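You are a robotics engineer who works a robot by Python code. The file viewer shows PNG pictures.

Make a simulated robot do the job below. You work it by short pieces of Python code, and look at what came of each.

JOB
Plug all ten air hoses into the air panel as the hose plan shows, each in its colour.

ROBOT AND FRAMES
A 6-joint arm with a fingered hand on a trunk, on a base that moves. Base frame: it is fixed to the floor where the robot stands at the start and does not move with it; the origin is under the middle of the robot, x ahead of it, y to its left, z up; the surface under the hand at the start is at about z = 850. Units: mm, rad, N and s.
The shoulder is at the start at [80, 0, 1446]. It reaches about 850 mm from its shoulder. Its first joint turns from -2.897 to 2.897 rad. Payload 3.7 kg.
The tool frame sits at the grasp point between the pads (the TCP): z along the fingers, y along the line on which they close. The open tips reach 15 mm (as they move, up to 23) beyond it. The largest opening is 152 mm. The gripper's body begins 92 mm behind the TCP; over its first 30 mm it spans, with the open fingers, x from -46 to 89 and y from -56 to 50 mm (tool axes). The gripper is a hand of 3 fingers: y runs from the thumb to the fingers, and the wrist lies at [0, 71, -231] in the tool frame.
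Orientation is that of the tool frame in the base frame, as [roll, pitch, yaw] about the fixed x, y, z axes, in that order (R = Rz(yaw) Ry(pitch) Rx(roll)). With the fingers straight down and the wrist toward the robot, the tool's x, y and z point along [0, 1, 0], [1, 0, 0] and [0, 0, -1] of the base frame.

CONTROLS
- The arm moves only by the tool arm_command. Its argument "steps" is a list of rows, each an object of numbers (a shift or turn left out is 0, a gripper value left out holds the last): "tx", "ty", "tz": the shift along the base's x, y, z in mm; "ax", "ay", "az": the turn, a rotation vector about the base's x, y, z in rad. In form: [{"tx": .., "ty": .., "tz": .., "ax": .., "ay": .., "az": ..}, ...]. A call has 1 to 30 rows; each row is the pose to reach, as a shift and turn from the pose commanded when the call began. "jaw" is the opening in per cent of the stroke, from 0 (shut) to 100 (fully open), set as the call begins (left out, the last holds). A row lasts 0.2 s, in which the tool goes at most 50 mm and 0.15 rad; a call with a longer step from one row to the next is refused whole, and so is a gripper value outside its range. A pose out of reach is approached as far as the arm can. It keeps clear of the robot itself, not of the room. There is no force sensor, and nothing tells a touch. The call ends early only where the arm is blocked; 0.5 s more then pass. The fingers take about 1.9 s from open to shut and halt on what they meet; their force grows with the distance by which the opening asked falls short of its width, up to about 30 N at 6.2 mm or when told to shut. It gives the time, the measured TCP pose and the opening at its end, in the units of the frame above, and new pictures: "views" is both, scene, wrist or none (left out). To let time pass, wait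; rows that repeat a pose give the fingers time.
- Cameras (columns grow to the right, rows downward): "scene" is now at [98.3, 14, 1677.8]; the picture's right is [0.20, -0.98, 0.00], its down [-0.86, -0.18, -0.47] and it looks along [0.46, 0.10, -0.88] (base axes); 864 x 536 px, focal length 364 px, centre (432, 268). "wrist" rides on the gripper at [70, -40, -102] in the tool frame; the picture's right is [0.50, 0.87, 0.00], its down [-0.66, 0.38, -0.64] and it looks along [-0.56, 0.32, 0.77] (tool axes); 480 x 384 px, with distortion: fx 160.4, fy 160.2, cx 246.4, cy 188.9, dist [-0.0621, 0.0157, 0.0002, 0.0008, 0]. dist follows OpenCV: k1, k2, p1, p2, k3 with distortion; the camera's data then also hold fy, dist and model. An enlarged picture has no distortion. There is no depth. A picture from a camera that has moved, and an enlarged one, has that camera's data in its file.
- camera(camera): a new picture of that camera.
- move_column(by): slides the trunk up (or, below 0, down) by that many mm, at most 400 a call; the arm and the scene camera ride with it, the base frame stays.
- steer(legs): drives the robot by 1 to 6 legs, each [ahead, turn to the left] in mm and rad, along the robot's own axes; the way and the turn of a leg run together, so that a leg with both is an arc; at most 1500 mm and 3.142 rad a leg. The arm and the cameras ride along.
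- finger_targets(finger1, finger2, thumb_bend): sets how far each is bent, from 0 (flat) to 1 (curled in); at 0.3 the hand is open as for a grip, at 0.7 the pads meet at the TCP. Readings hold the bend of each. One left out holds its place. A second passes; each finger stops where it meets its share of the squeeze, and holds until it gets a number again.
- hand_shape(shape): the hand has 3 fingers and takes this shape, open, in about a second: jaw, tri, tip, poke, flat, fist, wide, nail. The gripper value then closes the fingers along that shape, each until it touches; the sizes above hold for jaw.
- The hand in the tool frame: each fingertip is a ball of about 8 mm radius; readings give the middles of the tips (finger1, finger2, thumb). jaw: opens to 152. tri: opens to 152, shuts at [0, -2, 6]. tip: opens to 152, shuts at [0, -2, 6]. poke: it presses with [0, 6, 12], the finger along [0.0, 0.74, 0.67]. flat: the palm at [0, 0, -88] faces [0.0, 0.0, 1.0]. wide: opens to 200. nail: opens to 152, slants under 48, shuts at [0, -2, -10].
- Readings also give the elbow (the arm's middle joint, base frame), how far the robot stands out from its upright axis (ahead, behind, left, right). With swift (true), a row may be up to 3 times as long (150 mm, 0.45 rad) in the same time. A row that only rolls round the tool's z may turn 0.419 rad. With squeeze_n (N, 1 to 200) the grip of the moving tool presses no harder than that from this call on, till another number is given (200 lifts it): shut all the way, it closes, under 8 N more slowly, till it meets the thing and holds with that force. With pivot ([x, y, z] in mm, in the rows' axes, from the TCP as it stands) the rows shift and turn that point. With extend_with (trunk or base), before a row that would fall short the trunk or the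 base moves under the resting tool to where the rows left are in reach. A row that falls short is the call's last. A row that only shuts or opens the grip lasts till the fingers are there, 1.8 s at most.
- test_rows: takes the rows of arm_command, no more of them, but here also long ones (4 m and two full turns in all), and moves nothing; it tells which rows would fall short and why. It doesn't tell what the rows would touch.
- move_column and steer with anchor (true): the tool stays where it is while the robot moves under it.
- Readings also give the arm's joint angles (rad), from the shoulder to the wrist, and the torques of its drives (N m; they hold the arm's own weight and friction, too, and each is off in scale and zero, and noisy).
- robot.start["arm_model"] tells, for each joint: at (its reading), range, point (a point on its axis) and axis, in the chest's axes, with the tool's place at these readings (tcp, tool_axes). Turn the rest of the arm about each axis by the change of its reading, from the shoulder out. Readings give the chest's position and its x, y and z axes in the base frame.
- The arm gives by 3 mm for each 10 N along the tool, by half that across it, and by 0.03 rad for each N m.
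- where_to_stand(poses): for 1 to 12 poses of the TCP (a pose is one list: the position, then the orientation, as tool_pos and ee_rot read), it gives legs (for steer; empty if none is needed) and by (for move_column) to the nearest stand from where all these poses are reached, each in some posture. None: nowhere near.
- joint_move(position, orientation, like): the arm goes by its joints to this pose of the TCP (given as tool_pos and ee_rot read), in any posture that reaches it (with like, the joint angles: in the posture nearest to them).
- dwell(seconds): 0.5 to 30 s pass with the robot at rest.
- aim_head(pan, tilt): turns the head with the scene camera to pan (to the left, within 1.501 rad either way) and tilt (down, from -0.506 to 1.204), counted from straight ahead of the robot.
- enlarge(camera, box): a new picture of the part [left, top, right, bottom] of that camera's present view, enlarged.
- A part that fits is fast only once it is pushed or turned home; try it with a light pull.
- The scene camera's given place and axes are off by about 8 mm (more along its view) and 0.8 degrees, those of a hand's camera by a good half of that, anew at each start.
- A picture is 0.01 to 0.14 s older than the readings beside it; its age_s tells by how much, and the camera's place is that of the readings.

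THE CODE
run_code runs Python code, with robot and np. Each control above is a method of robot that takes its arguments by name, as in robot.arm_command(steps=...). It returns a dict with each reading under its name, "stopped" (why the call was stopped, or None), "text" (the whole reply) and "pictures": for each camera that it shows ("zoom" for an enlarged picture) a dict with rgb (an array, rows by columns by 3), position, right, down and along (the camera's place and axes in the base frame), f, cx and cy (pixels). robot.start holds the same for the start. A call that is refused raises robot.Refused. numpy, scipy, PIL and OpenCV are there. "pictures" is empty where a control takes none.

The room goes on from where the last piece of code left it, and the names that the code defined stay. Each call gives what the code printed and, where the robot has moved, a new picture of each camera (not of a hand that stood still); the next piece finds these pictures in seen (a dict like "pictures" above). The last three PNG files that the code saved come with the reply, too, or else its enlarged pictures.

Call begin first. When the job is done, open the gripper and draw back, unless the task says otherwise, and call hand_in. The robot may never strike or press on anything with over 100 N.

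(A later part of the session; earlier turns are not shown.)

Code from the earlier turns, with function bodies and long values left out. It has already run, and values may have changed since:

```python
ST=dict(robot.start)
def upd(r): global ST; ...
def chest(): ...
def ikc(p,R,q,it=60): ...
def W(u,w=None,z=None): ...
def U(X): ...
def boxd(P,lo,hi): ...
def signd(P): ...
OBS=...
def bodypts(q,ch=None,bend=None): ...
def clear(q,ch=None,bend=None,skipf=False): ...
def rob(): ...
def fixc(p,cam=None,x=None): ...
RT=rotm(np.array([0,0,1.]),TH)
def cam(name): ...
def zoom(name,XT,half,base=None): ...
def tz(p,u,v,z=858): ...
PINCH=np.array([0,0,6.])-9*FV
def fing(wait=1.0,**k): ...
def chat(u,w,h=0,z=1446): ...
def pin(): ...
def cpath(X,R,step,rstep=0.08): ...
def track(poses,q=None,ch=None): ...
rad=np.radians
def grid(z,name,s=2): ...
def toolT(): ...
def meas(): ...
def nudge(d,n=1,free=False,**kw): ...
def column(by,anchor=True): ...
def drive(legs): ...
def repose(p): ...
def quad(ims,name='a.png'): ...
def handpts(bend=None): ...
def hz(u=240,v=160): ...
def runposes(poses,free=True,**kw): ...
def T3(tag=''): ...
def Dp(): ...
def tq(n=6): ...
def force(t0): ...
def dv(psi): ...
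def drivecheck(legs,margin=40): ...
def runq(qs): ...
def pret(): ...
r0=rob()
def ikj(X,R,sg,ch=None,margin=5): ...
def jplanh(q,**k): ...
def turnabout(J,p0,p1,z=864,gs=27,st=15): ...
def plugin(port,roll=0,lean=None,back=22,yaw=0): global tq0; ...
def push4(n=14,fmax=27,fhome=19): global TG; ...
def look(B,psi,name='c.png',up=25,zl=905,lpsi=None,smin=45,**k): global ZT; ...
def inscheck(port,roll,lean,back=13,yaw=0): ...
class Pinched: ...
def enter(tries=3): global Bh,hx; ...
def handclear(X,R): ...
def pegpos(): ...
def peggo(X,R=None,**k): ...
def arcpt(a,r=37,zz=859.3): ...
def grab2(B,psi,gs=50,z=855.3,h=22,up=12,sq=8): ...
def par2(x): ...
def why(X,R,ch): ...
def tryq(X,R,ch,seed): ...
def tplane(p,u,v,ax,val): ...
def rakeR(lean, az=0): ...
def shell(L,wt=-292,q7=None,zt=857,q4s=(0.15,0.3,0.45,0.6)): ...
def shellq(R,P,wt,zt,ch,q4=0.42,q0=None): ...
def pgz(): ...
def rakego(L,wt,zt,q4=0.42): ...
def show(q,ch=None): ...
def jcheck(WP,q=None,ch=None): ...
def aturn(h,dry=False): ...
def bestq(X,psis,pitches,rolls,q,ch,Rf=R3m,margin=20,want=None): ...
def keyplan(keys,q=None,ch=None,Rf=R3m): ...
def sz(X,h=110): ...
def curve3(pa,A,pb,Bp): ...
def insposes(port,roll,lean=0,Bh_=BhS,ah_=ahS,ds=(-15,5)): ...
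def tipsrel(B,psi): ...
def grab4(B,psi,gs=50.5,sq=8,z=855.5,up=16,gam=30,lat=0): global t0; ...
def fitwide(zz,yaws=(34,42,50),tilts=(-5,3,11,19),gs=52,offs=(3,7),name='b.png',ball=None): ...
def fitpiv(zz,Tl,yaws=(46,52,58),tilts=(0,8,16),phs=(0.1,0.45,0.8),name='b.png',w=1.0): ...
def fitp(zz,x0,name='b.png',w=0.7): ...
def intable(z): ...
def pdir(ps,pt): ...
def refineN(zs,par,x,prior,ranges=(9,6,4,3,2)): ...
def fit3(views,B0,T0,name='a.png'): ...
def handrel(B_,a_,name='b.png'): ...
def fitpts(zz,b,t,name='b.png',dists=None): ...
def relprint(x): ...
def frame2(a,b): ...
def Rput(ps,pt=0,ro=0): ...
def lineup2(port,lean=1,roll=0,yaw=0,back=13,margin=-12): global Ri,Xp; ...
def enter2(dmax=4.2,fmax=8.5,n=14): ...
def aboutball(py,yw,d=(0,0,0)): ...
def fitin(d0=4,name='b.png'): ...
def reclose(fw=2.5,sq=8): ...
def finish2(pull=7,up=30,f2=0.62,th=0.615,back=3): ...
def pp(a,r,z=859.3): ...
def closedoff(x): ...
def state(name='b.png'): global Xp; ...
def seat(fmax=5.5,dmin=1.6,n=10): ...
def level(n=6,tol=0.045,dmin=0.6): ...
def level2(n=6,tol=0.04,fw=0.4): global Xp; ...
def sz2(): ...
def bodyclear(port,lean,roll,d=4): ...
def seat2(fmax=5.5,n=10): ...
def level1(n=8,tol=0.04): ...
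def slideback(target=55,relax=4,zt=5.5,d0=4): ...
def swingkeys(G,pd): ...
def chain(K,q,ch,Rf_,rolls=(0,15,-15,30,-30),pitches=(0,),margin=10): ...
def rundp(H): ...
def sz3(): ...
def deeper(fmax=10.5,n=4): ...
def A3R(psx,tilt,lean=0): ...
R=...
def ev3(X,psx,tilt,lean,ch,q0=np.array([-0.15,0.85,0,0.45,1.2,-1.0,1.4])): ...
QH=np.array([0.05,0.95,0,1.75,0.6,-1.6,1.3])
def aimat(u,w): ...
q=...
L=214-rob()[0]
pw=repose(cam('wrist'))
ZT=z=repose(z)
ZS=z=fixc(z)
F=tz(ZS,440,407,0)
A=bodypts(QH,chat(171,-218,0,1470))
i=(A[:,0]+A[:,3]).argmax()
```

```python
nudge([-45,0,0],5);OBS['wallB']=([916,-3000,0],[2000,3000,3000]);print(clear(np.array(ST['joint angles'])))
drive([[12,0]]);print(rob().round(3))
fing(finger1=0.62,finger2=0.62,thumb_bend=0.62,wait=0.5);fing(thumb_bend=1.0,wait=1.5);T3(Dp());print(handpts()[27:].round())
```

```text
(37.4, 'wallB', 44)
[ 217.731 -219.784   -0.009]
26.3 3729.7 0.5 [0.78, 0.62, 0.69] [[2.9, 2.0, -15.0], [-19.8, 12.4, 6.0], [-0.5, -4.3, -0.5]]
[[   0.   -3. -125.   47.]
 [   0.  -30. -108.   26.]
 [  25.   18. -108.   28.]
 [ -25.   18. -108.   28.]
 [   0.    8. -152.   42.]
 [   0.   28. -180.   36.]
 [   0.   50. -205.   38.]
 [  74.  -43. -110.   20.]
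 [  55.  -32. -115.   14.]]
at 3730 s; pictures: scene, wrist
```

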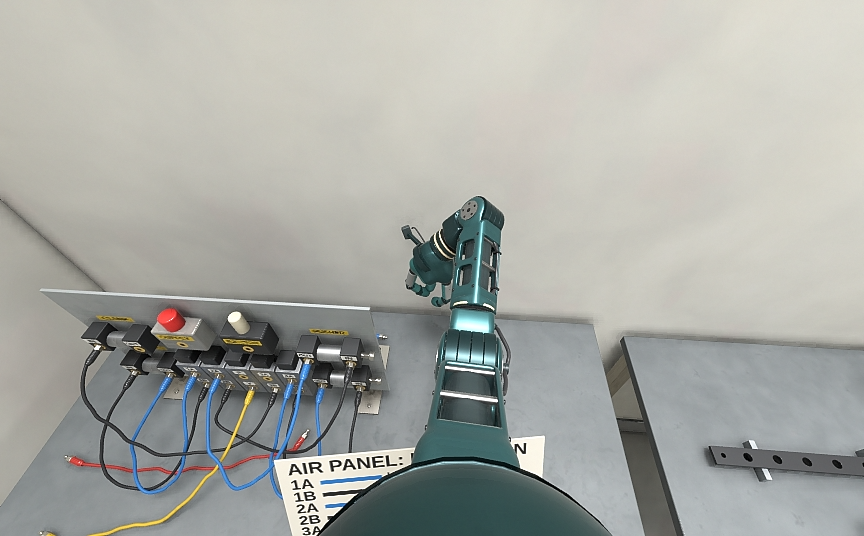

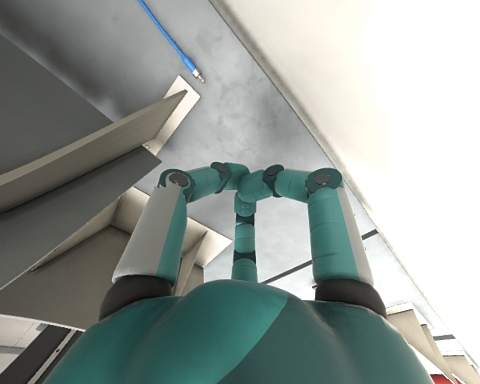

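```python
fing(finger1=0.55,finger2=0.55,thumb_bend=0.5,wait=2);T3(Dp())
for i in range(3):
    fing(thumb_bend=1.0,wait=0.5)
T3(Dp());fing(finger1=0.62,finger2=0.62,wait=1);T3(Dp())
z=repose(zoom('wrist',[815,-20,857],30));ZT=z;grid(z,'a.png',1.5)
B,psi,s=fit_table2(z,np.array([828,-34,856.6]),rad(-90),'c.png')
```

```text
72.5 3733.0 57.0 [0.55, 0.55, 0.5] [[32.2, 18.0, 5.6], [-32.3, 17.8, 6.1], [0.9, -46.6, 6.0]]
57.3 3737.9 41.9 [0.55, 0.55, 1.0] [[32.2, 18.0, 5.6], [-32.3, 17.8, 6.1], [-0.5, 28.7, -40.3]]
53.4 3739.9 38.8 [0.62, 0.62, 1.0] [[20.9, 12.3, 5.8], [-21.9, 11.9, 5.7], [-0.5, 28.7, -40.3]]
table fit [813.1 -38.4 856.6] psi -95.2 pitch 0.3 score 86
at 3740 s; pictures: scene, wrist, a.png, c.png
```

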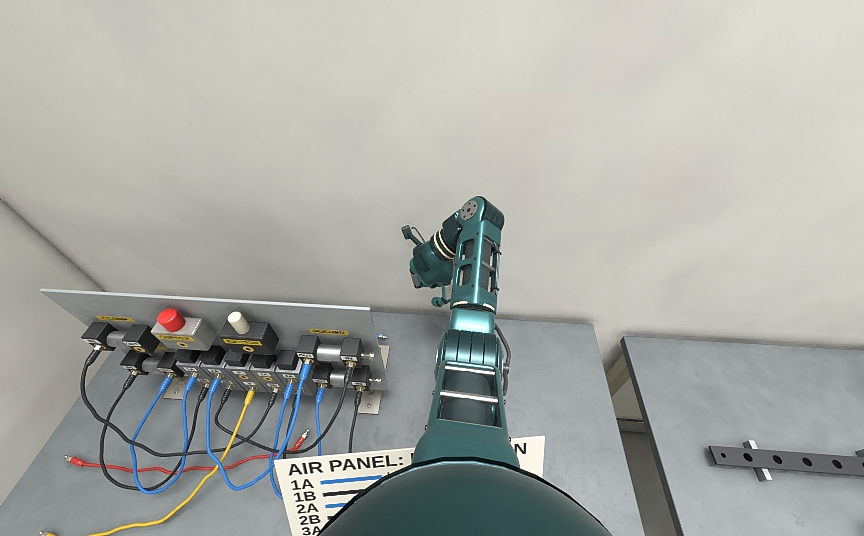

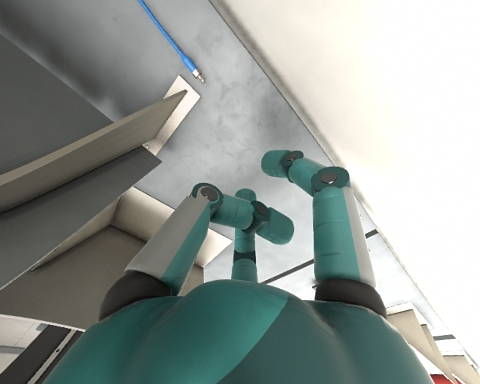

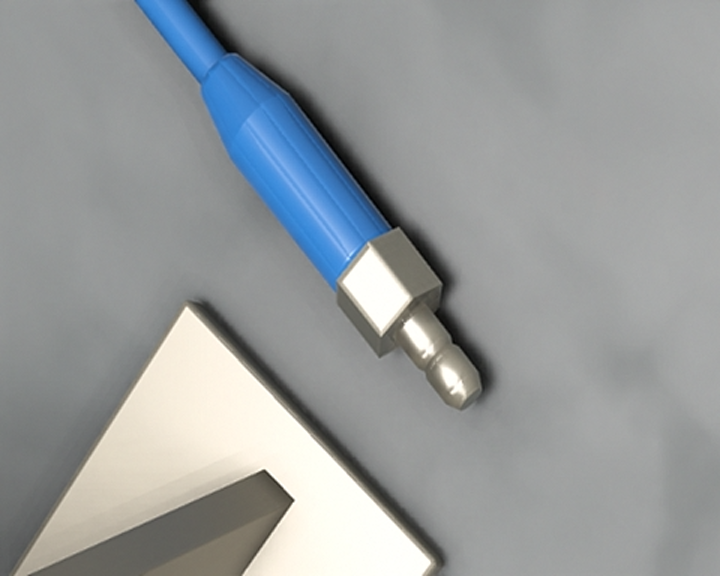

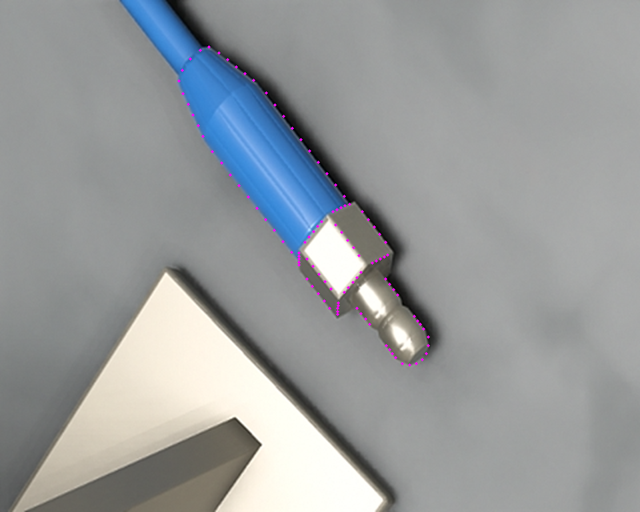

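```python
print([tz(ZT,a/1.5,b/1.5,855).round() for a,b in ((188,305),(437,565),(263,470),(294,500))])
pw=repose(cam('wrist'));print('plate corner bottom',tplane(pw,160,161,0,680).round(),tplane(pw,160,161,2,915).round())
ps_=cam('scene');print('plate top right',tplane(ps_,370,306,2,1245).round(),'sign top',tplane(ps_,274,461,2,1114).round(),tplane(ps_,545,437,2,1114).round())
P3=np.array([0,9,6.]);HX=B-15*dv(psi)+[0,0,3];print(HX)
def fine(q,ch):
    A=bodypts(q,ch);L=np.vstack([A[:10]]+[A[i]*(1-s)+A[i+1]*s for i in (2,3,5,6,7,8) for s in (0.33,0.66)]+[A[4]*[1,1,1,0]*0.5+A[5]*[1,1,1,0]*0.5+[0,0,0,50]]+[A[37:]])
    cs=(signd(L[:,:3])-L[:,3]).min();cp=min((boxd(L[:,:3],*OBS[n])-L[:,3]).min() for n in OBS if n.startswith(('plate','parts','gus')))
    cw=916-(A[:,0]+A[:,3]).max();return cs,cp,cw
def ev3(X,psx,tilt,lean,ch,q0=np.array([-0.15,0.85,0,0.45,1.2,-1.0,1.4])):
    R=A3R(psx,tilt,lean);c,C=ch;q,e=ikc(C.T@(W(np.array(X,float)-R@P3)-c),C.T@RT@R,q0,60)
    return None if e>0.5 else (q,)+fine(q,ch)
out=[];u_,w_,h_=rob()
for zc in (1340,1360,1380,1400,1420):
  ch=chat(u_,w_,h_,zc)
  for psx in (5,-5,-15):
    for tilt in (12,18,24,30):
      for lean in (0,4,8,12):
        r=ev3(HX,psx,tilt,lean,ch)
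        if r and r[0][3]>0.22: out.append((round(min(r[1],r[2],r[3]+4)),zc,psx,tilt,lean,*np.round(r[1:]).tolist(),r[0].round(2)))
print(*sorted(out,key=lambda o:-o[0])[:12],sep='\n')
```

```text
[array([790.,  -2., 855.]), array([790., -51., 855.]), array([780., -23., 855.]), array([780., -29., 855.])]
plate corner bottom [680. -77. 936.] [665. -74. 915.]
plate top right [ 653.  -78. 1245.] sign top [ 448.   50. 1114.] [ 513. -365. 1114.]
[814.427 -23.455 859.58 ]
(20, 1380, 5, 30, 12, 37.0, 20.0, 35.0, array([-0.05,  0.85,  0.  ,  0.24,  1.28, -1.39,  0.9 ]))
(19, 1380, 5, 18, 4, 43.0, 19.0, 18.0, array([-0.13,  0.87,  0.  ,  0.35,  1.06, -1.32,  1.23]))
(19, 1380, 5, 24, 8, 21.0, 19.0, 26.0, array([-0.09,  0.8 ,  0.  ,  0.43,  1.16, -1.37,  1.14]))
(19, 1400, -5, 24, 4, 23.0, 19.0, 17.0, array([-0.1 ,  0.76,  0.  ,  0.44,  1.2 , -1.23,  1.24]))
(17, 1360, 5, 24, 4, 17.0, 25.0, 17.0, array([-0.09,  0.84,  0.  ,  0.44,  1.14, -1.42,  1.24]))
(15, 1400, 5, 24, 12, 33.0, 15.0, 36.0, array([-0.09,  0.79,  0.  ,  0.36,  1.19, -1.31,  0.99]))
(14, 1360, 5, 12, 0, 31.0, 16.0, 10.0, array([-0.17,  0.88,  0.  ,  0.46,  0.93, -1.37,  1.44]))
(14, 1420, -15, 24, 0, 33.0, 20.0, 10.0, array([-0.11,  0.75,  0.  ,  0.39,  1.27, -1.07,  1.3 ]))
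(13, 1380, 5, 12, 4, 22.0, 13.0, 19.0, array([-0.18,  0.81,  0.  ,  0.54,  0.94, -1.33,  1.39]))
(13, 1420, -5, 24, 8, 38.0, 13.0, 26.0, array([-0.11,  0.76,  0.  ,  0.35,  1.25, -1.16,  1.08]))
(12, 1340, 5, 24, 0, 19.0, 30.0, 8.0, array([-0.09,  0.91,  0.  ,  0.39,  1.13, -1.45,  1.32]))
(12, 1380, -5, 24, 0, 17.0, 25.0, 8.0, array([-0.1 ,  0.79,  0.  ,  0.46,  1.18, -1.28,  1.35]))
at 3740 s; pictures: none, as the robot has not moved
```

```python
for zc in (1380,1390,1400): r=ev3(HX,-5,20,4,chat(u_,w_,h_,zc));print(zc,r and (r[0].round(2),np.round(r[1:])))
qg=ev3(HX,-5,20,4,chat(u_,w_,h_,1390))[0];print(chest()[0].round())
qs=jcheck([qg]);print(np.round(np.min([fine(q,chest()) for q in qs],0)))
runq(qs);print(chest()[0].round(),np.round(ST['joint angles'],2))
def p3(): p,R=toolT();return p+R@P3
print(p3().round(1))
z=repose(zoom('wrist',B-15*dv(psi),45));ZT=z;grid(z,'a.png',1.5)
B,psi,s=fit_table2(z,B,psi,'c.png')
```

```text
1380 (array([-0.13,  0.68,  0.  ,  0.74,  1.07, -1.28,  1.48]), array([-20.,  16.,  16.]))
1390 (array([-0.13,  0.7 ,  0.  ,  0.66,  1.09, -1.25,  1.42]), array([-5., 15., 16.]))
1400 (array([-0.13,  0.73,  0.  ,  0.55,  1.11, -1.22,  1.35]), array([12., 16., 16.]))
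[ 255. -175. 1470.]
worst (9.3, 'gus2', 23)
[60. 29. 13.]
[ 255. -174. 1470.] [-0.13  0.72  0.    0.59  1.1  -1.23  1.39]
[814.8 -22.3 938.6]
table fit [819.7 -16.3 856.6] psi -89.0 pitch -0.2 score 34
at 3743 s; pictures: scene, wrist, a.png, c.png
```

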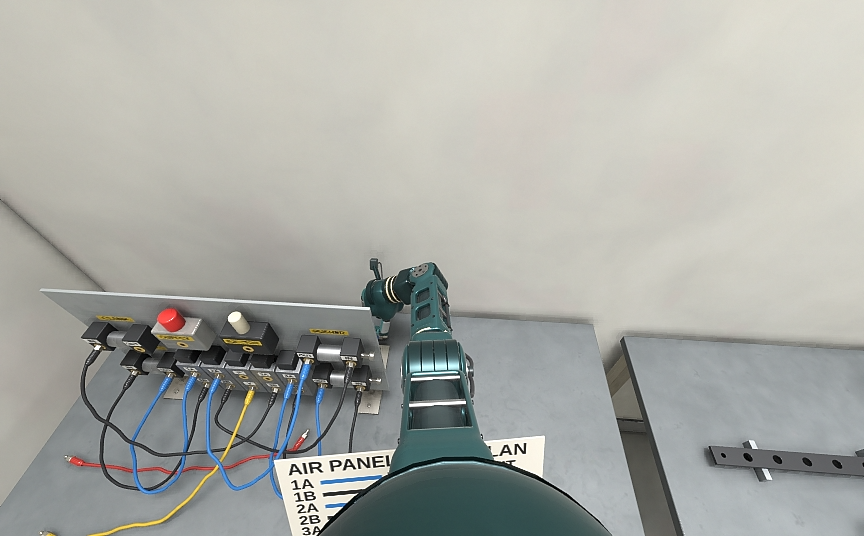

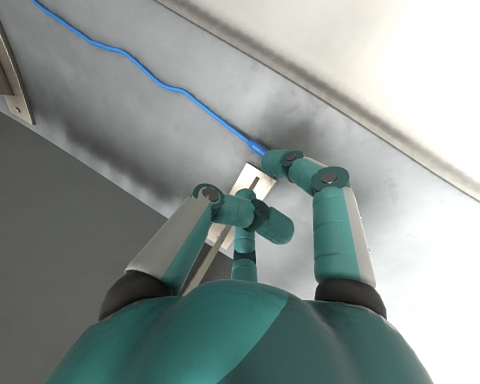

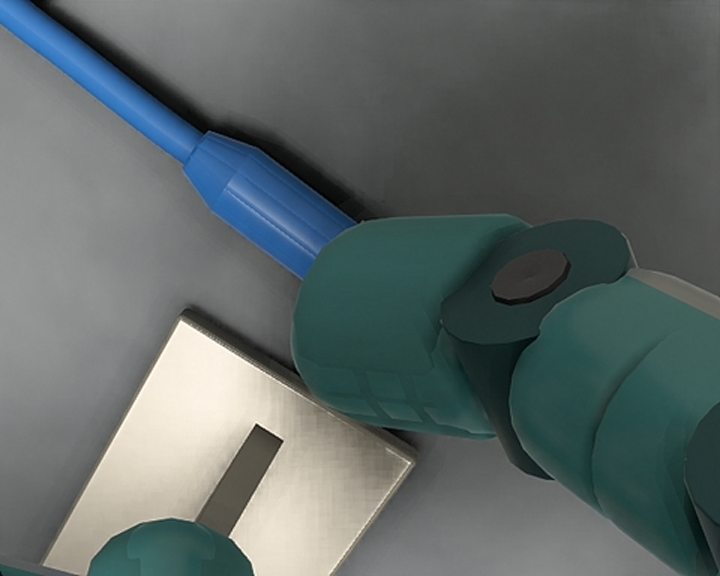

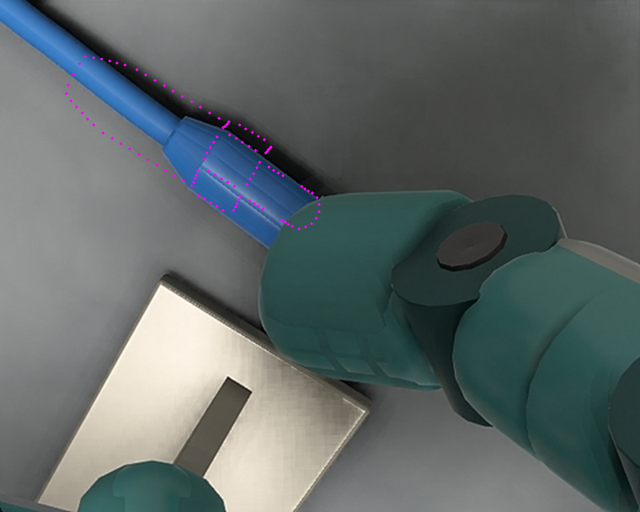

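```python
B,psi=np.array([813.1,-38.4,856.6]),rad(-95.2)
print('junction',tz(ZT,198/1.5,150/1.5,856.6).round(1),(B-48*dv(psi)).round(1),[tz(ZT,a/1.5,b/1.5,855).round() for a,b in ((181,315),(414,462),(256,424),(283,440))])
for k in list(OBS):
    if k.startswith('gus'):
        lo,hi=OBS[k];OBS[k]=([lo[0],-30,lo[2]],[hi[0]-3,-22,hi[2]])
OBS['foot']=([613,-51,850],[790,-2,855]);OBS['plate']=([660,-82,850],[680,521,1245])
fing(finger1=0.6,finger2=0.64,wait=1);T3(Dp())
HX=B-13*dv(psi)+[0,0,3];out=[]
for zc in (1390,1400,1410,1420):
  ch=chat(u_,w_,h_,zc)
  for psx in (0,-5,-10):
    for tilt in (16,20,24):
      for lean in (2,4,6):
        r=ev3(HX,psx,tilt,lean,ch)
        if r and r[0][3]>0.3:
            A=bodypts(r[0],ch)[10:37];cf=min((boxd(A[:,:3],*OBS[n])-A[:,3]).min() for n in OBS if n.startswith('gus'))
            out.append((round(min(r[1]-5,r[2],r[3]+4)),zc,psx,tilt,lean,*np.round(r[1:]).tolist(),round(cf,1),r[0].round(2)))
print(*sorted(out,key=lambda o:-o[0])[:8],sep='\n')
```

```text
junction [819.5  10.3 856.6] [817.5   9.4 856.6] [array([793.,  -0., 855.]), array([792., -49., 855.]), array([782., -22., 855.]), array([782., -28., 855.])]
52.9 3744.9 39.1 [0.6, 0.64, 1.0] [[23.8, 13.9, 6.0], [-18.2, 10.6, 6.2], [-0.5, 28.7, -40.3]]
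(18, 1390, 0, 20, 4, 26.0, 18.0, 17.0, np.float64(-0.6), array([-0.12,  0.8 ,  0.  ,  0.45,  1.1 , -1.29,  1.28]))
(17, 1410, -10, 24, 2, 25.0, 19.0, 13.0, np.float64(-4.1), array([-0.1 ,  0.75,  0.  ,  0.43,  1.23, -1.16,  1.28]))
(16, 1390, 0, 16, 2, 44.0, 19.0, 12.0, np.float64(-0.9), array([-0.15,  0.85,  0.  ,  0.38,  1.04, -1.25,  1.32]))
(16, 1400, 0, 16, 4, 42.0, 16.0, 17.0, np.float64(-1.1), array([-0.15,  0.82,  0.  ,  0.41,  1.05, -1.23,  1.29]))
(16, 1400, -5, 20, 2, 35.0, 19.0, 12.0, np.float64(-2.7), array([-0.12,  0.8 ,  0.  ,  0.41,  1.13, -1.21,  1.31]))
(16, 1400, -5, 24, 4, 21.0, 19.0, 17.0, np.float64(-2.5), array([-0.1 ,  0.76,  0.  ,  0.45,  1.2 , -1.23,  1.24]))
(16, 1410, -5, 20, 4, 37.0, 16.0, 16.0, np.float64(-2.9), array([-0.13,  0.78,  0.  ,  0.4 ,  1.14, -1.18,  1.25]))
(16, 1420, -10, 24, 4, 32.0, 16.0, 18.0, np.float64(-4.3), array([-0.11,  0.74,  0.  ,  0.39,  1.25, -1.13,  1.2 ]))
at 3745 s; pictures: scene, wrist
```

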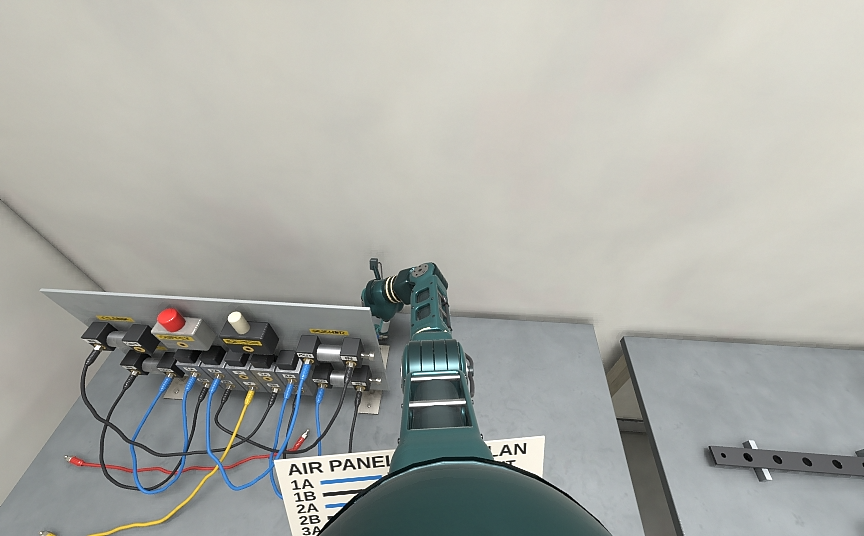

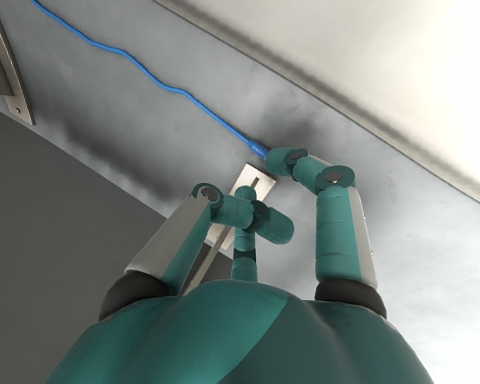

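```python
B=np.array([814.6,-37.7,856.6]);HX=B-13*dv(psi)+[0,0,3]
r=ev3(HX+[0,0,15],2,20,4,chat(u_,w_,h_,1404));print(r[0].round(2),np.round(r[1:]));r0=ev3(HX,2,20,4,chat(u_,w_,h_,1396));print(r0[0].round(2),np.round(r0[1:]))
R=A3R(2,20,4)
def p3go(X,R,step=5):
    poses=cpath(np.array(X,float)+R@(PINCH-P3),R,step,0.03);qs=track(poses);c=np.min([fine(q,chest()) for q in qs],0);assert c[0]>8 and c[1]>8 and c[2]>8,c
    runposes(poses)
p3go(HX+[0,0,15+chest()[0][2]-1404],R);print(np.round(ST['joint angles'],2),chest()[0].round())
column(1404-chest()[0][2],anchor=False);q=np.array(ST['joint angles']);print(q.round(2),chest()[0].round(),p3().round(1),np.round(fine(q,chest())))
z=repose(zoom('wrist',B-15*dv(psi),45));ZT=z;grid(z,'a.png',1.5)
```

```text
Traceback (most recent call last):
  File "code629", line 2, in <module>
    r=ev3(HX+[0,0,15],2,20,4,chat(u_,w_,h_,1404));print(r[0].round(2),np.round(r[1:]));r0=ev3(HX,2,20,4,chat(u_,w_,h_,1396));print(r0[0].round(2),np.round(r0[1:]))
                                                        ~^^^
TypeError: 'NoneType' object is not subscriptable
at 3745 s; pictures: none, as the robot has not moved
```

```python
def ev3(X,psx,tilt,lean,ch,q0=np.array([-0.12,0.8,0,0.45,1.1,-1.28,1.28])):
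    R=A3R(psx,tilt,lean);c,C=ch;q,e=ikc(C.T@(W(np.array(X,float)-R@P3)-c),C.T@RT@R,q0,200)
    return None if e>0.5 else (q,)+fine(q,ch)
for psx in (0,-3):
  for zc in (1380,1386,1392,1398):
    r=ev3(HX,psx,20,4,chat(u_,w_,h_,zc));print(psx,zc,r and (r[0].round(2),np.round(r[1:])))
print(rob(),chest()[0],chat(u_,w_,h_,1470)[0])
```

```text
0 1380 (array([-0.12,  0.77,  0.  ,  0.56,  1.09, -1.32,  1.35]), array([ 9., 19., 15.]))
0 1386 (array([-0.12,  0.79,  0.  ,  0.48,  1.1 , -1.29,  1.3 ]), array([22., 19., 15.]))
0 1392 (array([-0.12,  0.84,  0.  ,  0.36,  1.12, -1.26,  1.23]), array([41., 19., 15.]))
0 1398 None
-3 1380 (array([-0.12,  0.71,  0.  ,  0.66,  1.08, -1.3 ,  1.42]), array([-8., 18., 15.]))
-3 1386 (array([-0.12,  0.73,  0.  ,  0.61,  1.09, -1.28,  1.39]), array([ 2., 18., 15.]))
-3 1392 (array([-0.12,  0.75,  0.  ,  0.54,  1.1 , -1.26,  1.34]), array([13., 18., 15.]))
-3 1398 (array([-0.12,  0.78,  0.  ,  0.46,  1.12, -1.23,  1.29]), array([27., 18., 15.]))
[ 217.829 -219.803   -0.009] [ 255.2 -174.5 1470.4] [ 255.7 -174.3 1470. ]
at 3745 s; pictures: none, as the robot has not moved
```

```python
R=A3R(-2,20,4);r=ev3(HX,-2,20,4,chat(u_,w_,h_,1396));print(r[0].round(2),np.round(r[1:]))
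def p3go(X,R,step=5):
    poses=cpath(np.array(X,float)+R@(PINCH-P3),R,step,0.03);qs=track(poses);c=np.min([fine(q,chest()) for q in qs],0);assert c[0]>8 and c[1]>8 and c[2]>8,c
    runposes(poses)
p3go(HX+[0,0,chest()[0][2]-1396],R);q=np.array(ST['joint angles']);print(q.round(2),chest()[0].round(),p3().round(1))
dz=HX[2]+16-p3()[2];c=fine(q,chat(u_,w_,h_,chest()[0][2]+dz-16));print(dz,np.round(c));assert c[0]>12
column(dz,anchor=False);q=np.array(ST['joint angles']);print(q.round(2),chest()[0].round(),p3().round(1),np.round(fine(q,chest())))
z=repose(zoom('wrist',B-15*dv(psi),45));ZT=z;grid(z,'a.png',1.5)
```

```text
[-0.12  0.79  0.    0.43  1.12 -1.24  1.27] [31. 18. 15.]
[-0.12  0.84  0.    0.32  1.14 -1.21  1.22] [ 255. -175. 1470.] [816.5 -24.5 933.4]
-57.83965981189692 [47. 20. 12.]
[-0.12  0.84  0.    0.32  1.14 -1.21  1.22] [ 255. -174. 1413.] [818.3 -22.8 875.8] [61. 20. 12.]
at 3747 s; pictures: scene, wrist, a.png
```

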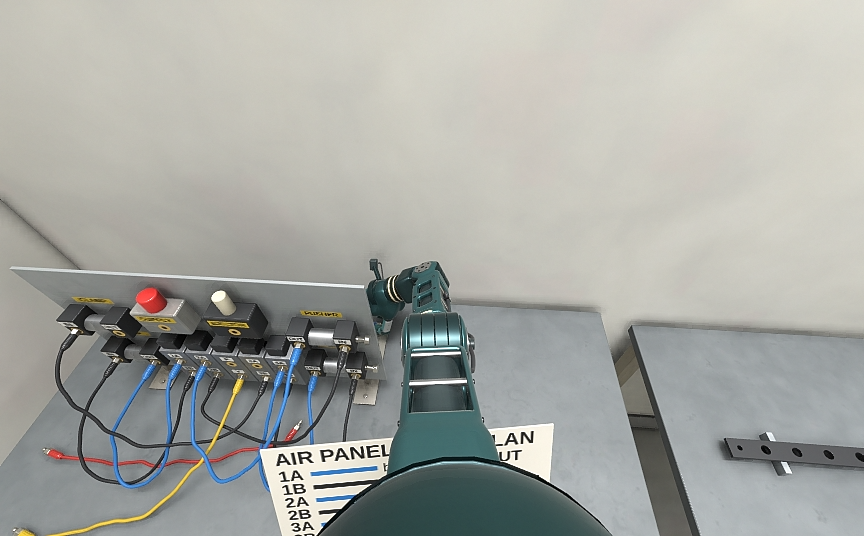

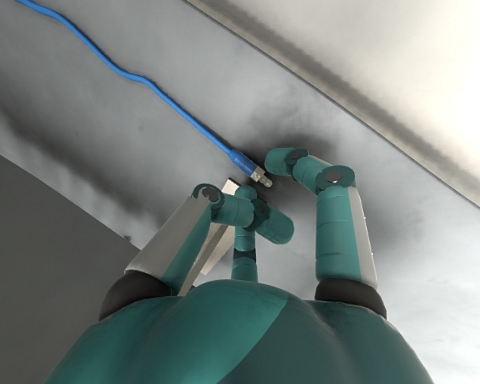

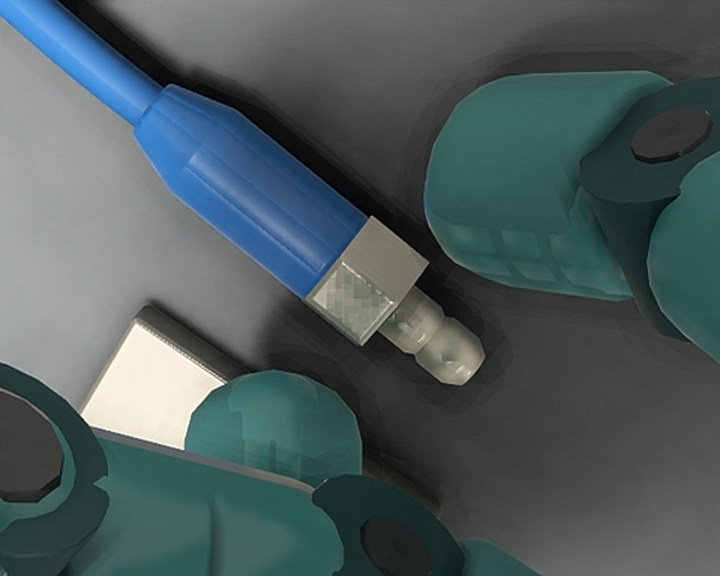

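```python
B,psi,s=fit_table2(ZT,B,psi,'c.png');assert s>50
def tipsw(): p,R=toolT();return p+np.array(ST['fingertips'])@R.T
print((tipsw()[:2]-B).round(1),meas().round(1),pin()[0].round(1))
HX=B-15*dv(psi)+[0,0,3];e=HX-p3();print(e.round(1));nudge([e[0],e[1],0],2);q=np.array(ST['joint angles']);c=fine(q,chat(u_,w_,h_,chest()[0][2]+e[2]));print(q.round(2),np.round(c));assert c[0]>12
t0=tq(1);column(e[2]+5,anchor=False);print(p3().round(1),force(t0).round(0),(tipsw()[:2]-B).round(1))
grid(hz(255,178),'a.png',1.5)
```

```text
table fit [815.6 -35.7 856.6] psi -95.5 pitch 0.2 score 69
[[ 26.3   7.3  19.2]
 [-15.5  12.2  17.3]] [811.3 -16.2 894.7] [811.3 -16.2 894.7]
[ -1.2   2.  -16.2]
[-0.13  0.81  0.    0.4   1.12 -1.23  1.26] [36. 18. 14.]
[816.7 -21.6 864.3] [-0.  0. -1.] [[ 24.7   8.6   7.6]
 [-15.3  14.3   5.6]]
at 3749 s; pictures: scene, wrist, c.png, a.png
```

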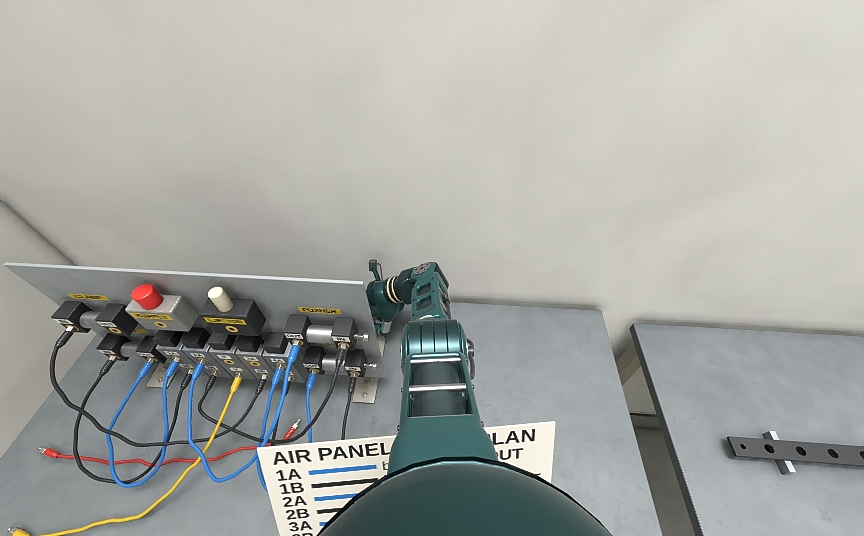

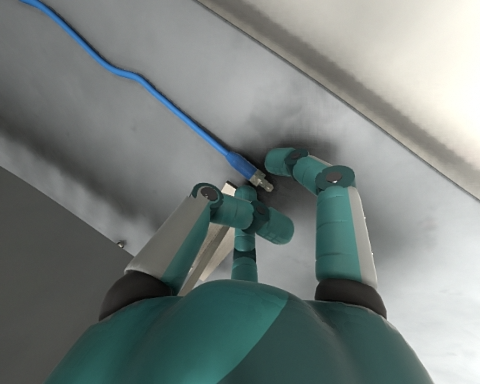

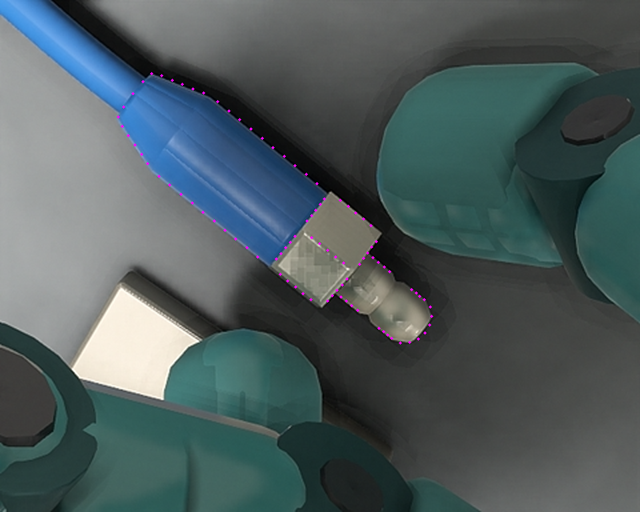

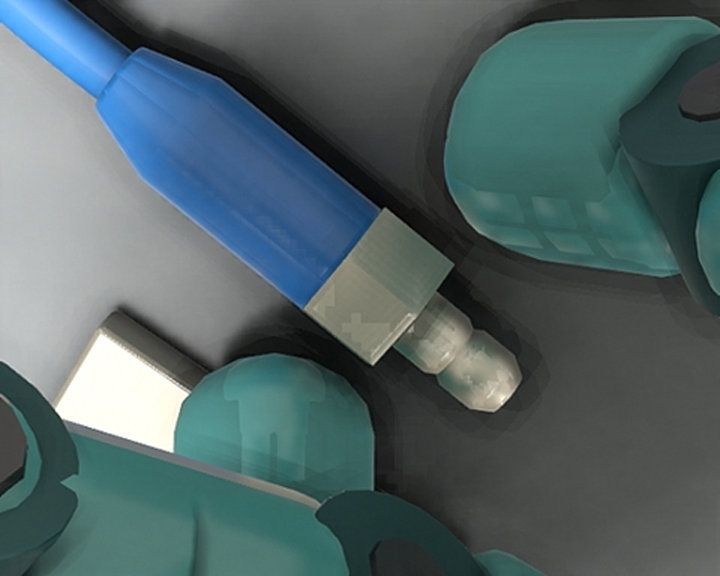

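```python
upd(robot.arm_command(steps=[{'tz':0.01}],squeeze_n=14));column(-3.8,anchor=False);print(force(t0).round(0),(tipsw()[:2]-B).round(1))
fing(finger1=0.70,finger2=0.70,wait=1.5);print(ST['bend'],(tipsw()[:2]-B).round(1),force(t0).round(0));ims=[hz(255,178)['rgb']]
column(7,anchor=False);print(ST['bend'],(tipsw()[:2]-B).round(1));ims.append(hz(255,178)['rgb']);quad(ims)
```

```text
[-2. -0. -3.] [[ 25.    7.5   4.9]
 [-14.7  13.4   3.8]]
[0.64, 0.66, 1.0] [[ 16.8  13.8   2.4]
 [-10.2  16.4   2.2]] [-1.  2. -5.]
[0.64, 0.66, 0.99] [[ 14.6  13.4   8.2]
 [-12.4  16.    8.1]]
at 3754 s; pictures: scene, wrist, a.png
```

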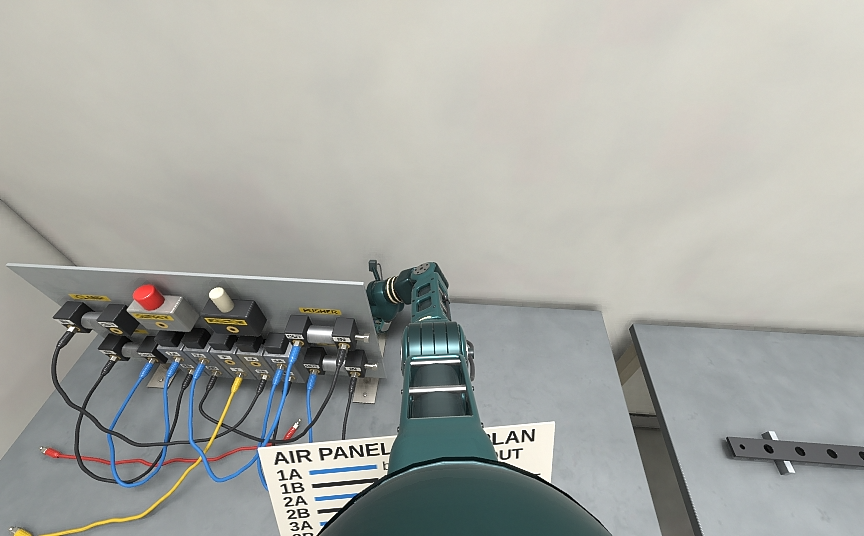

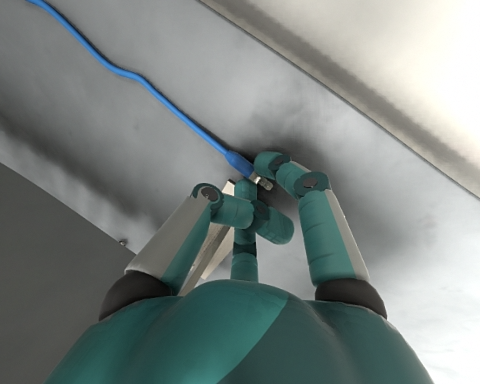

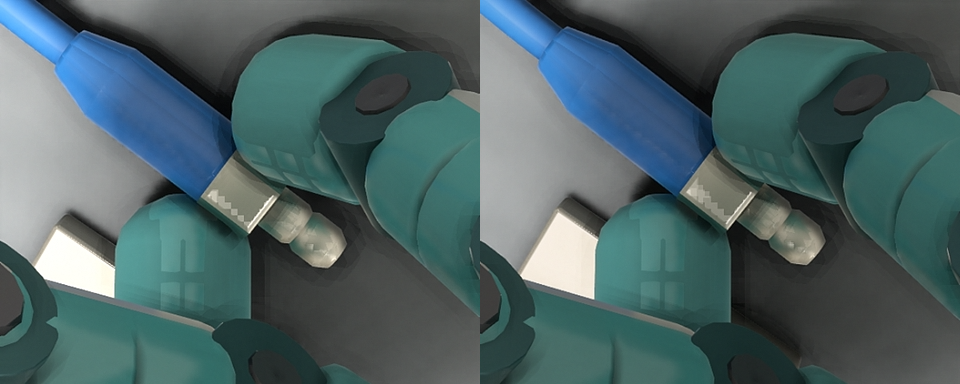

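```python
R=toolT()[1];q=np.array(ST['joint angles']);print(p3().round(1),q.round(2));PATH=[]
for wt,zt,psx,tilt,lean in [(-50,866,-2,20,4),(-100,868,-2,20,3),(-150,870,-2,20,2),(-200,870,-4,20,0),(-260,870,-8,20,0),(-320,870,-12,20,0),(-380,870,-16,20,0),(-440,870,-20,20,0)]:
    Rk=A3R(psx,tilt,lean);q,X,e=shellq(Rk,P3,wt,zt,chest(),0.42,q);print(X.round(),q.round(2),round(e,2),np.round(fine(q,chest())));PATH.append((X,Rk))
```

```text
[814.8 -23.  867.5] [-0.13  0.8   0.    0.41  1.12 -1.23  1.27]
[818. -50. 866.] [-0.07  0.8   0.    0.42  1.11 -1.28  1.24] 0.0 [37. 34. 13.]
[ 816. -100.  868.] [ 0.03  0.8   0.    0.42  1.08 -1.38  1.22] 0.0 [37. 70. 12.]
[ 810. -150.  870.] [ 0.13  0.81  0.    0.42  1.05 -1.47  1.19] 0.0 [ 34. 104.  16.]
[ 799. -200.  870.] [ 0.23  0.81  0.    0.42  1.02 -1.54  1.19] 0.0 [ 29. 134.  23.]
[ 790. -260.  870.] [ 0.35  0.81  0.    0.42  1.01 -1.58  1.17] 0.0 [ 22. 178.  31.]
[ 774. -320.  870.] [ 0.48  0.81  0.    0.42  0.99 -1.62  1.14] 0.0 [ 14. 213.  48.]
[ 748. -380.  870.] [ 0.61  0.81  0.    0.42  0.96 -1.67  1.1 ] 0.0 [  9. 246.  75.]
[ 710. -440.  870.] [ 0.76  0.81  0.    0.42  0.93 -1.73  1.06] 0.0 [ 19. 277. 114.]
at 3754 s; pictures: none, as the robot has not moved
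```

```python
column(6,anchor=False);ims=[]
for k,(X,Rk) in enumerate(PATH[:5]):
    p3go(X+[0,0,6],Rk,step=10);q=np.array(ST['joint angles']);print(p3().round(),q.round(2),np.round(fine(q,chest())),ST['bend'],chest()[0][2].round())
    if k in (1,4): ims+=[hz(255,178)['rgb'],cam('wrist')['rgb']]
quad(ims)
```

```text
[817. -50. 872.] [-0.07  0.8   0.    0.41  1.11 -1.28  1.23] [44. 34. 14.] [0.67, 0.69, 1.0] 1412.0
[817. -99. 874.] [ 0.03  0.79  0.    0.45  1.08 -1.37  1.23] [39. 70. 11.] [0.67, 0.69, 1.0] 1412.0
[ 810. -150.  876.] [ 0.13  0.87  0.    0.28  1.06 -1.43  1.12] [ 61. 107.  15.] [0.67, 0.69, 1.0] 1412.0
[ 798. -200.  876.] [ 0.23  0.8   0.    0.42  1.02 -1.54  1.18] [ 35. 134.  24.] [0.67, 0.69, 1.0] 1411.0
[ 790. -260.  876.] [ 0.35  0.83  0.    0.37  1.01 -1.57  1.14] [ 36. 179.  31.] [0.67, 0.69, 1.0] 1411.0
at 3762 s; pictures: scene, wrist, a.png
```

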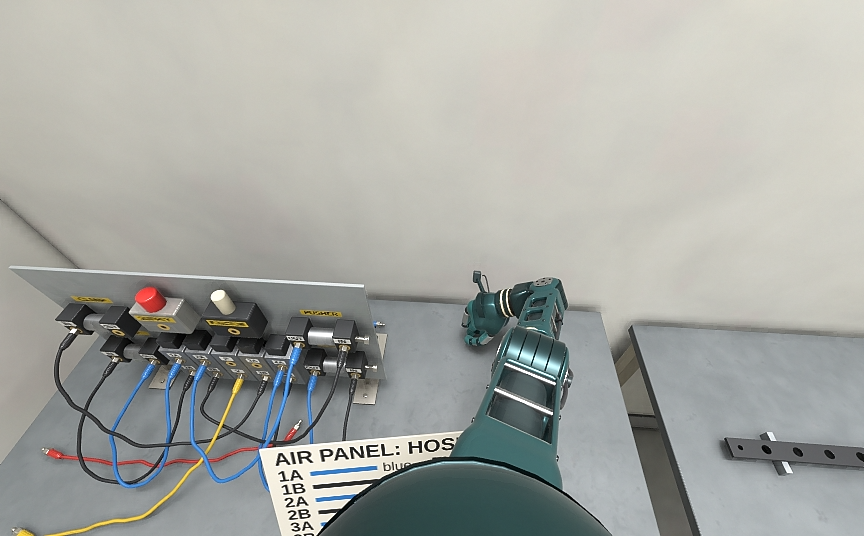

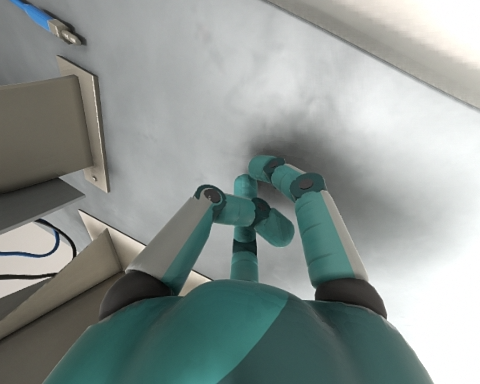

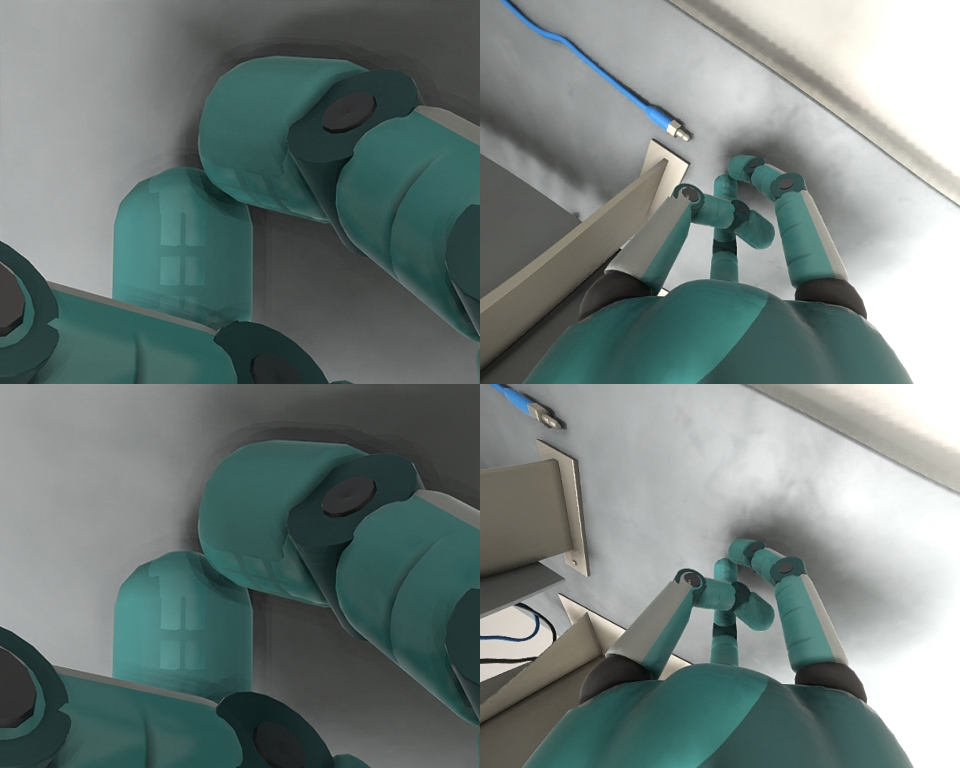

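```python
fing(finger1=0.6,finger2=0.63,wait=1);column(8,anchor=False)
for X,Rk in PATH[3::-1]: p3go(X+[0,0,14],Rk,step=12)
print(p3().round(1),np.round(ST['joint angles'],2),np.round(fine(np.array(ST['joint angles']),chest())))
z=repose(zoom('wrist',B-15*dv(psi),45));ZT=z;B,psi,s=fit_table2(ZT,B,psi,'c.png')
```

```text
[817.7 -50.1 879.9] [-0.07  0.82  0.    0.36  1.12 -1.26  1.21] [57. 35. 13.]
table fit [817.3 -36.6 856.5] psi -93.0 pitch 0.4 score 63
at 3772 s; pictures: scene, wrist, c.png
```

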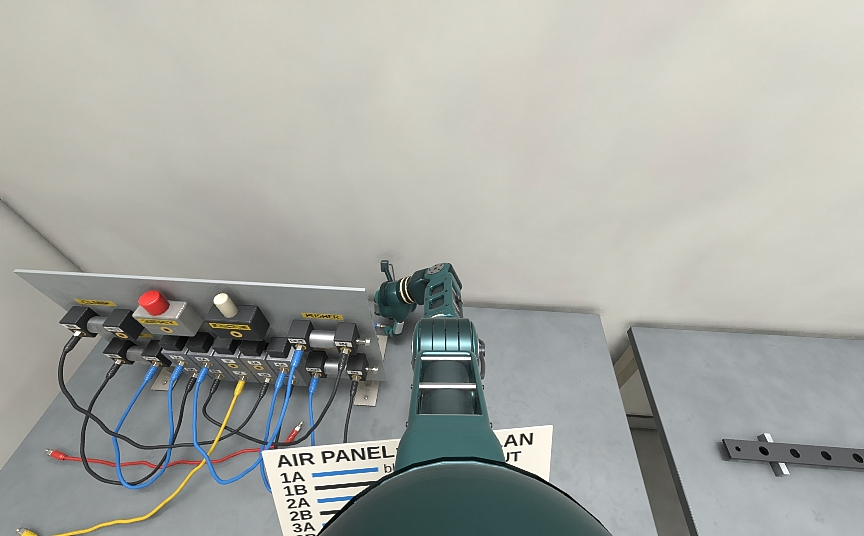

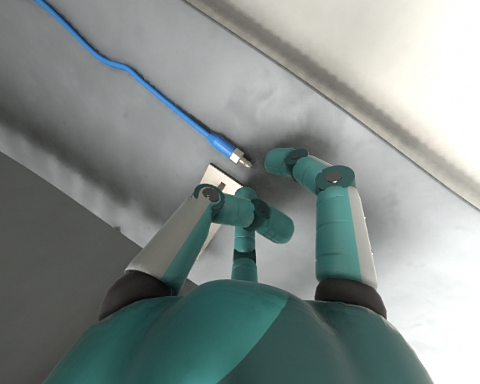

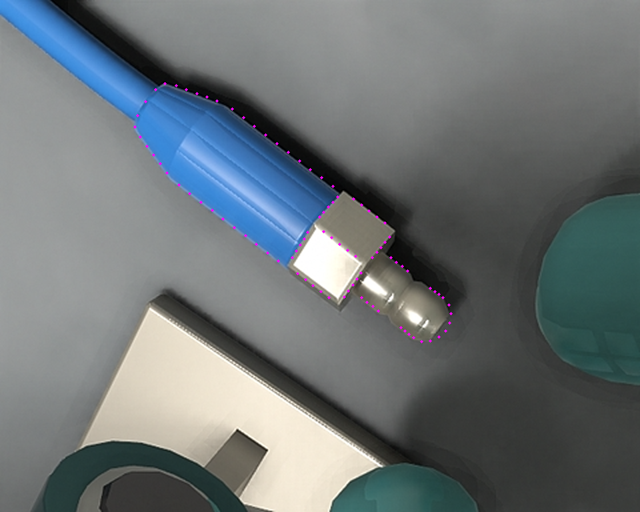

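```python
HX=B-22.5*dv(psi)+[0,0,3];R=A3R(0,20,4);q=np.array(ST['joint angles'])
best=None
for zc in range(1372,1402,3):
    r=ev3(HX,0,20,4,chat(u_,w_,h_,zc))
    if r and r[0][3]>0.38: best=(zc,r)
zc,r=best;A=bodypts(r[0],chat(u_,w_,h_,zc))[10:37];print(zc,r[0].round(2),np.round(r[1:]),min((boxd(A[:,:3],*OBS[n])-A[:,3]).min() for n in OBS if n.startswith('gus')))
assert min(r[1:])>9
p3go(HX+[0,0,chest()[0][2]-zc],R);t0=tq(1);print(p3().round(1),np.round(ST['joint angles'],2))
column(HX[2]+9-p3()[2],anchor=False);e=HX-p3();nudge([e[0],e[1],0]);print(p3().round(1),force(t0).round(0),(tipsw()[:2]-B).round(1),np.round(fine(np.array(ST['joint angles']),chest())))
column(HX[2]+0.5-p3()[2],anchor=False);print(p3().round(1),force(t0).round(0),(tipsw()[:2]-B).round(1),np.round(fine(np.array(ST['joint angles']),chest())))
grid(hz(255,178),'a.png',1.5)
```

```text
1384 [-0.14  0.83  0.    0.41  1.11 -1.26  1.27] [33. 15. 13.] -5.643162211561888
[818.2 -14.  894.2] [-0.14  0.83  0.    0.39  1.12 -1.26  1.26]
[818.4 -14.1 868.3] [-4.  1. -1.] [[ 23.6  18.7  12. ]
 [-17.7  20.5   9.6]] [43. 18. 12.]
[820.2 -14.4 861. ] [-4.  5. -4.] [[ 25.4  18.4   4.7]
 [-14.3  20.9   2.9]] [45. 17. 12.]
at 3777 s; pictures: scene, wrist, a.png
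```

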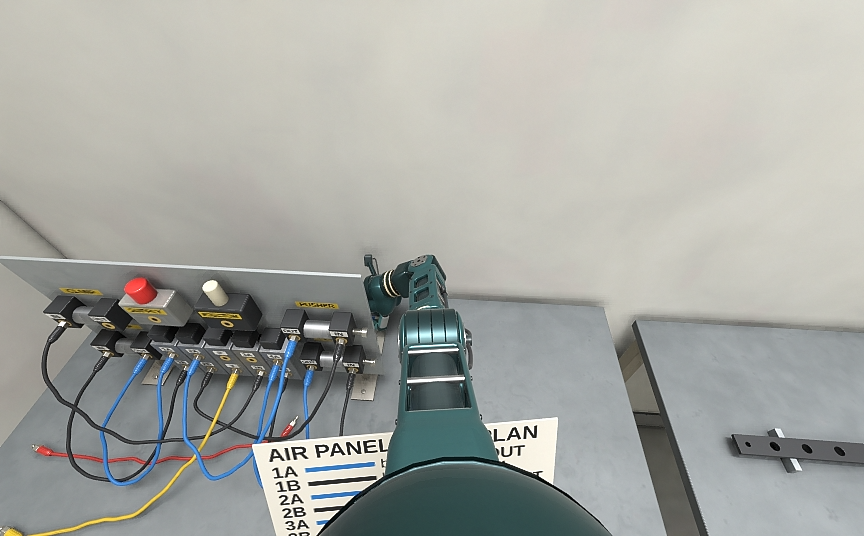

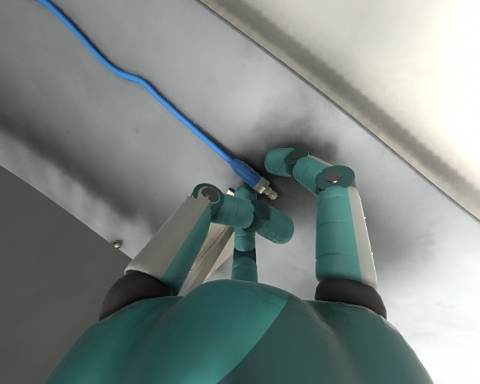

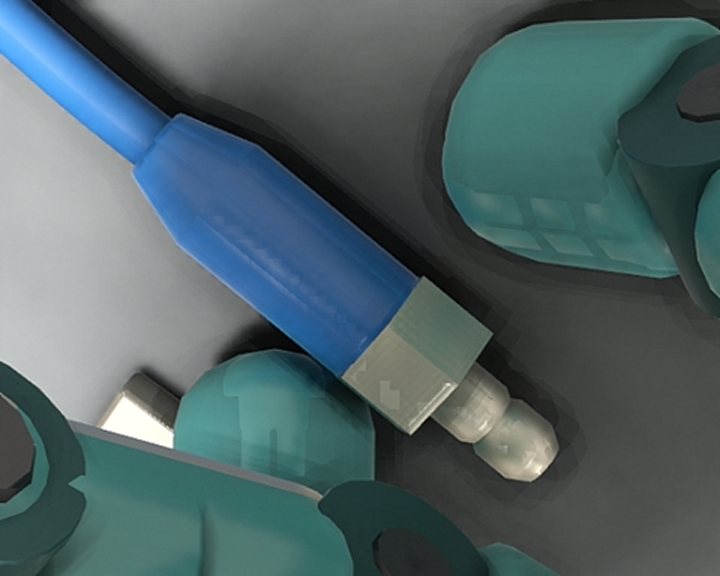

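```python
upd(robot.arm_command(steps=[{'tz':0.01}],squeeze_n=9))
fing(finger1=0.69,finger2=0.69,wait=1.5);print(ST['bend'],(tipsw()[:2]-B).round(1),force(t0).round(0));ims=[hz(255,178)['rgb']]
def drag(wt,psx,tilt,lean,zt=None,q4=0.42):
    Rk=A3R(psx,tilt,lean);q,X,e=shellq(Rk,P3,wt,p3()[2] if zt is None else zt,chest(),q4,np.array(ST['joint angles']));p3go(X,Rk,step=5)
    q=np.array(ST['joint angles']);print(p3().round(),q.round(2),np.round(fine(q,chest())),ST['bend'],force(t0).round(0))
drag(-28,0,20,4,860.5);ims.append(hz(255,178)['rgb']);drag(-50,0,20,3.5,861);ims.append(hz(255,178)['rgb']);ims.append(cam('wrist')['rgb']);quad(ims)
```

```text
[0.66, 0.65, 1.0] [[ 14.6  26.    2.6]
 [-11.7  23.6   2.6]] [-1.  2. -5.]
[819. -27. 861.] [-0.11  0.81  0.    0.45  1.11 -1.3   1.28] [28. 23. 13.] [0.66, 0.65, 1.0] [-0. -2. -5.]
[820. -50. 861.] [-0.07  0.81  0.    0.45  1.09 -1.34  1.27] [26. 36. 11.] [0.66, 0.65, 1.0] [-1. -2. -5.]
at 3783 s; pictures: scene, wrist, a.png
```

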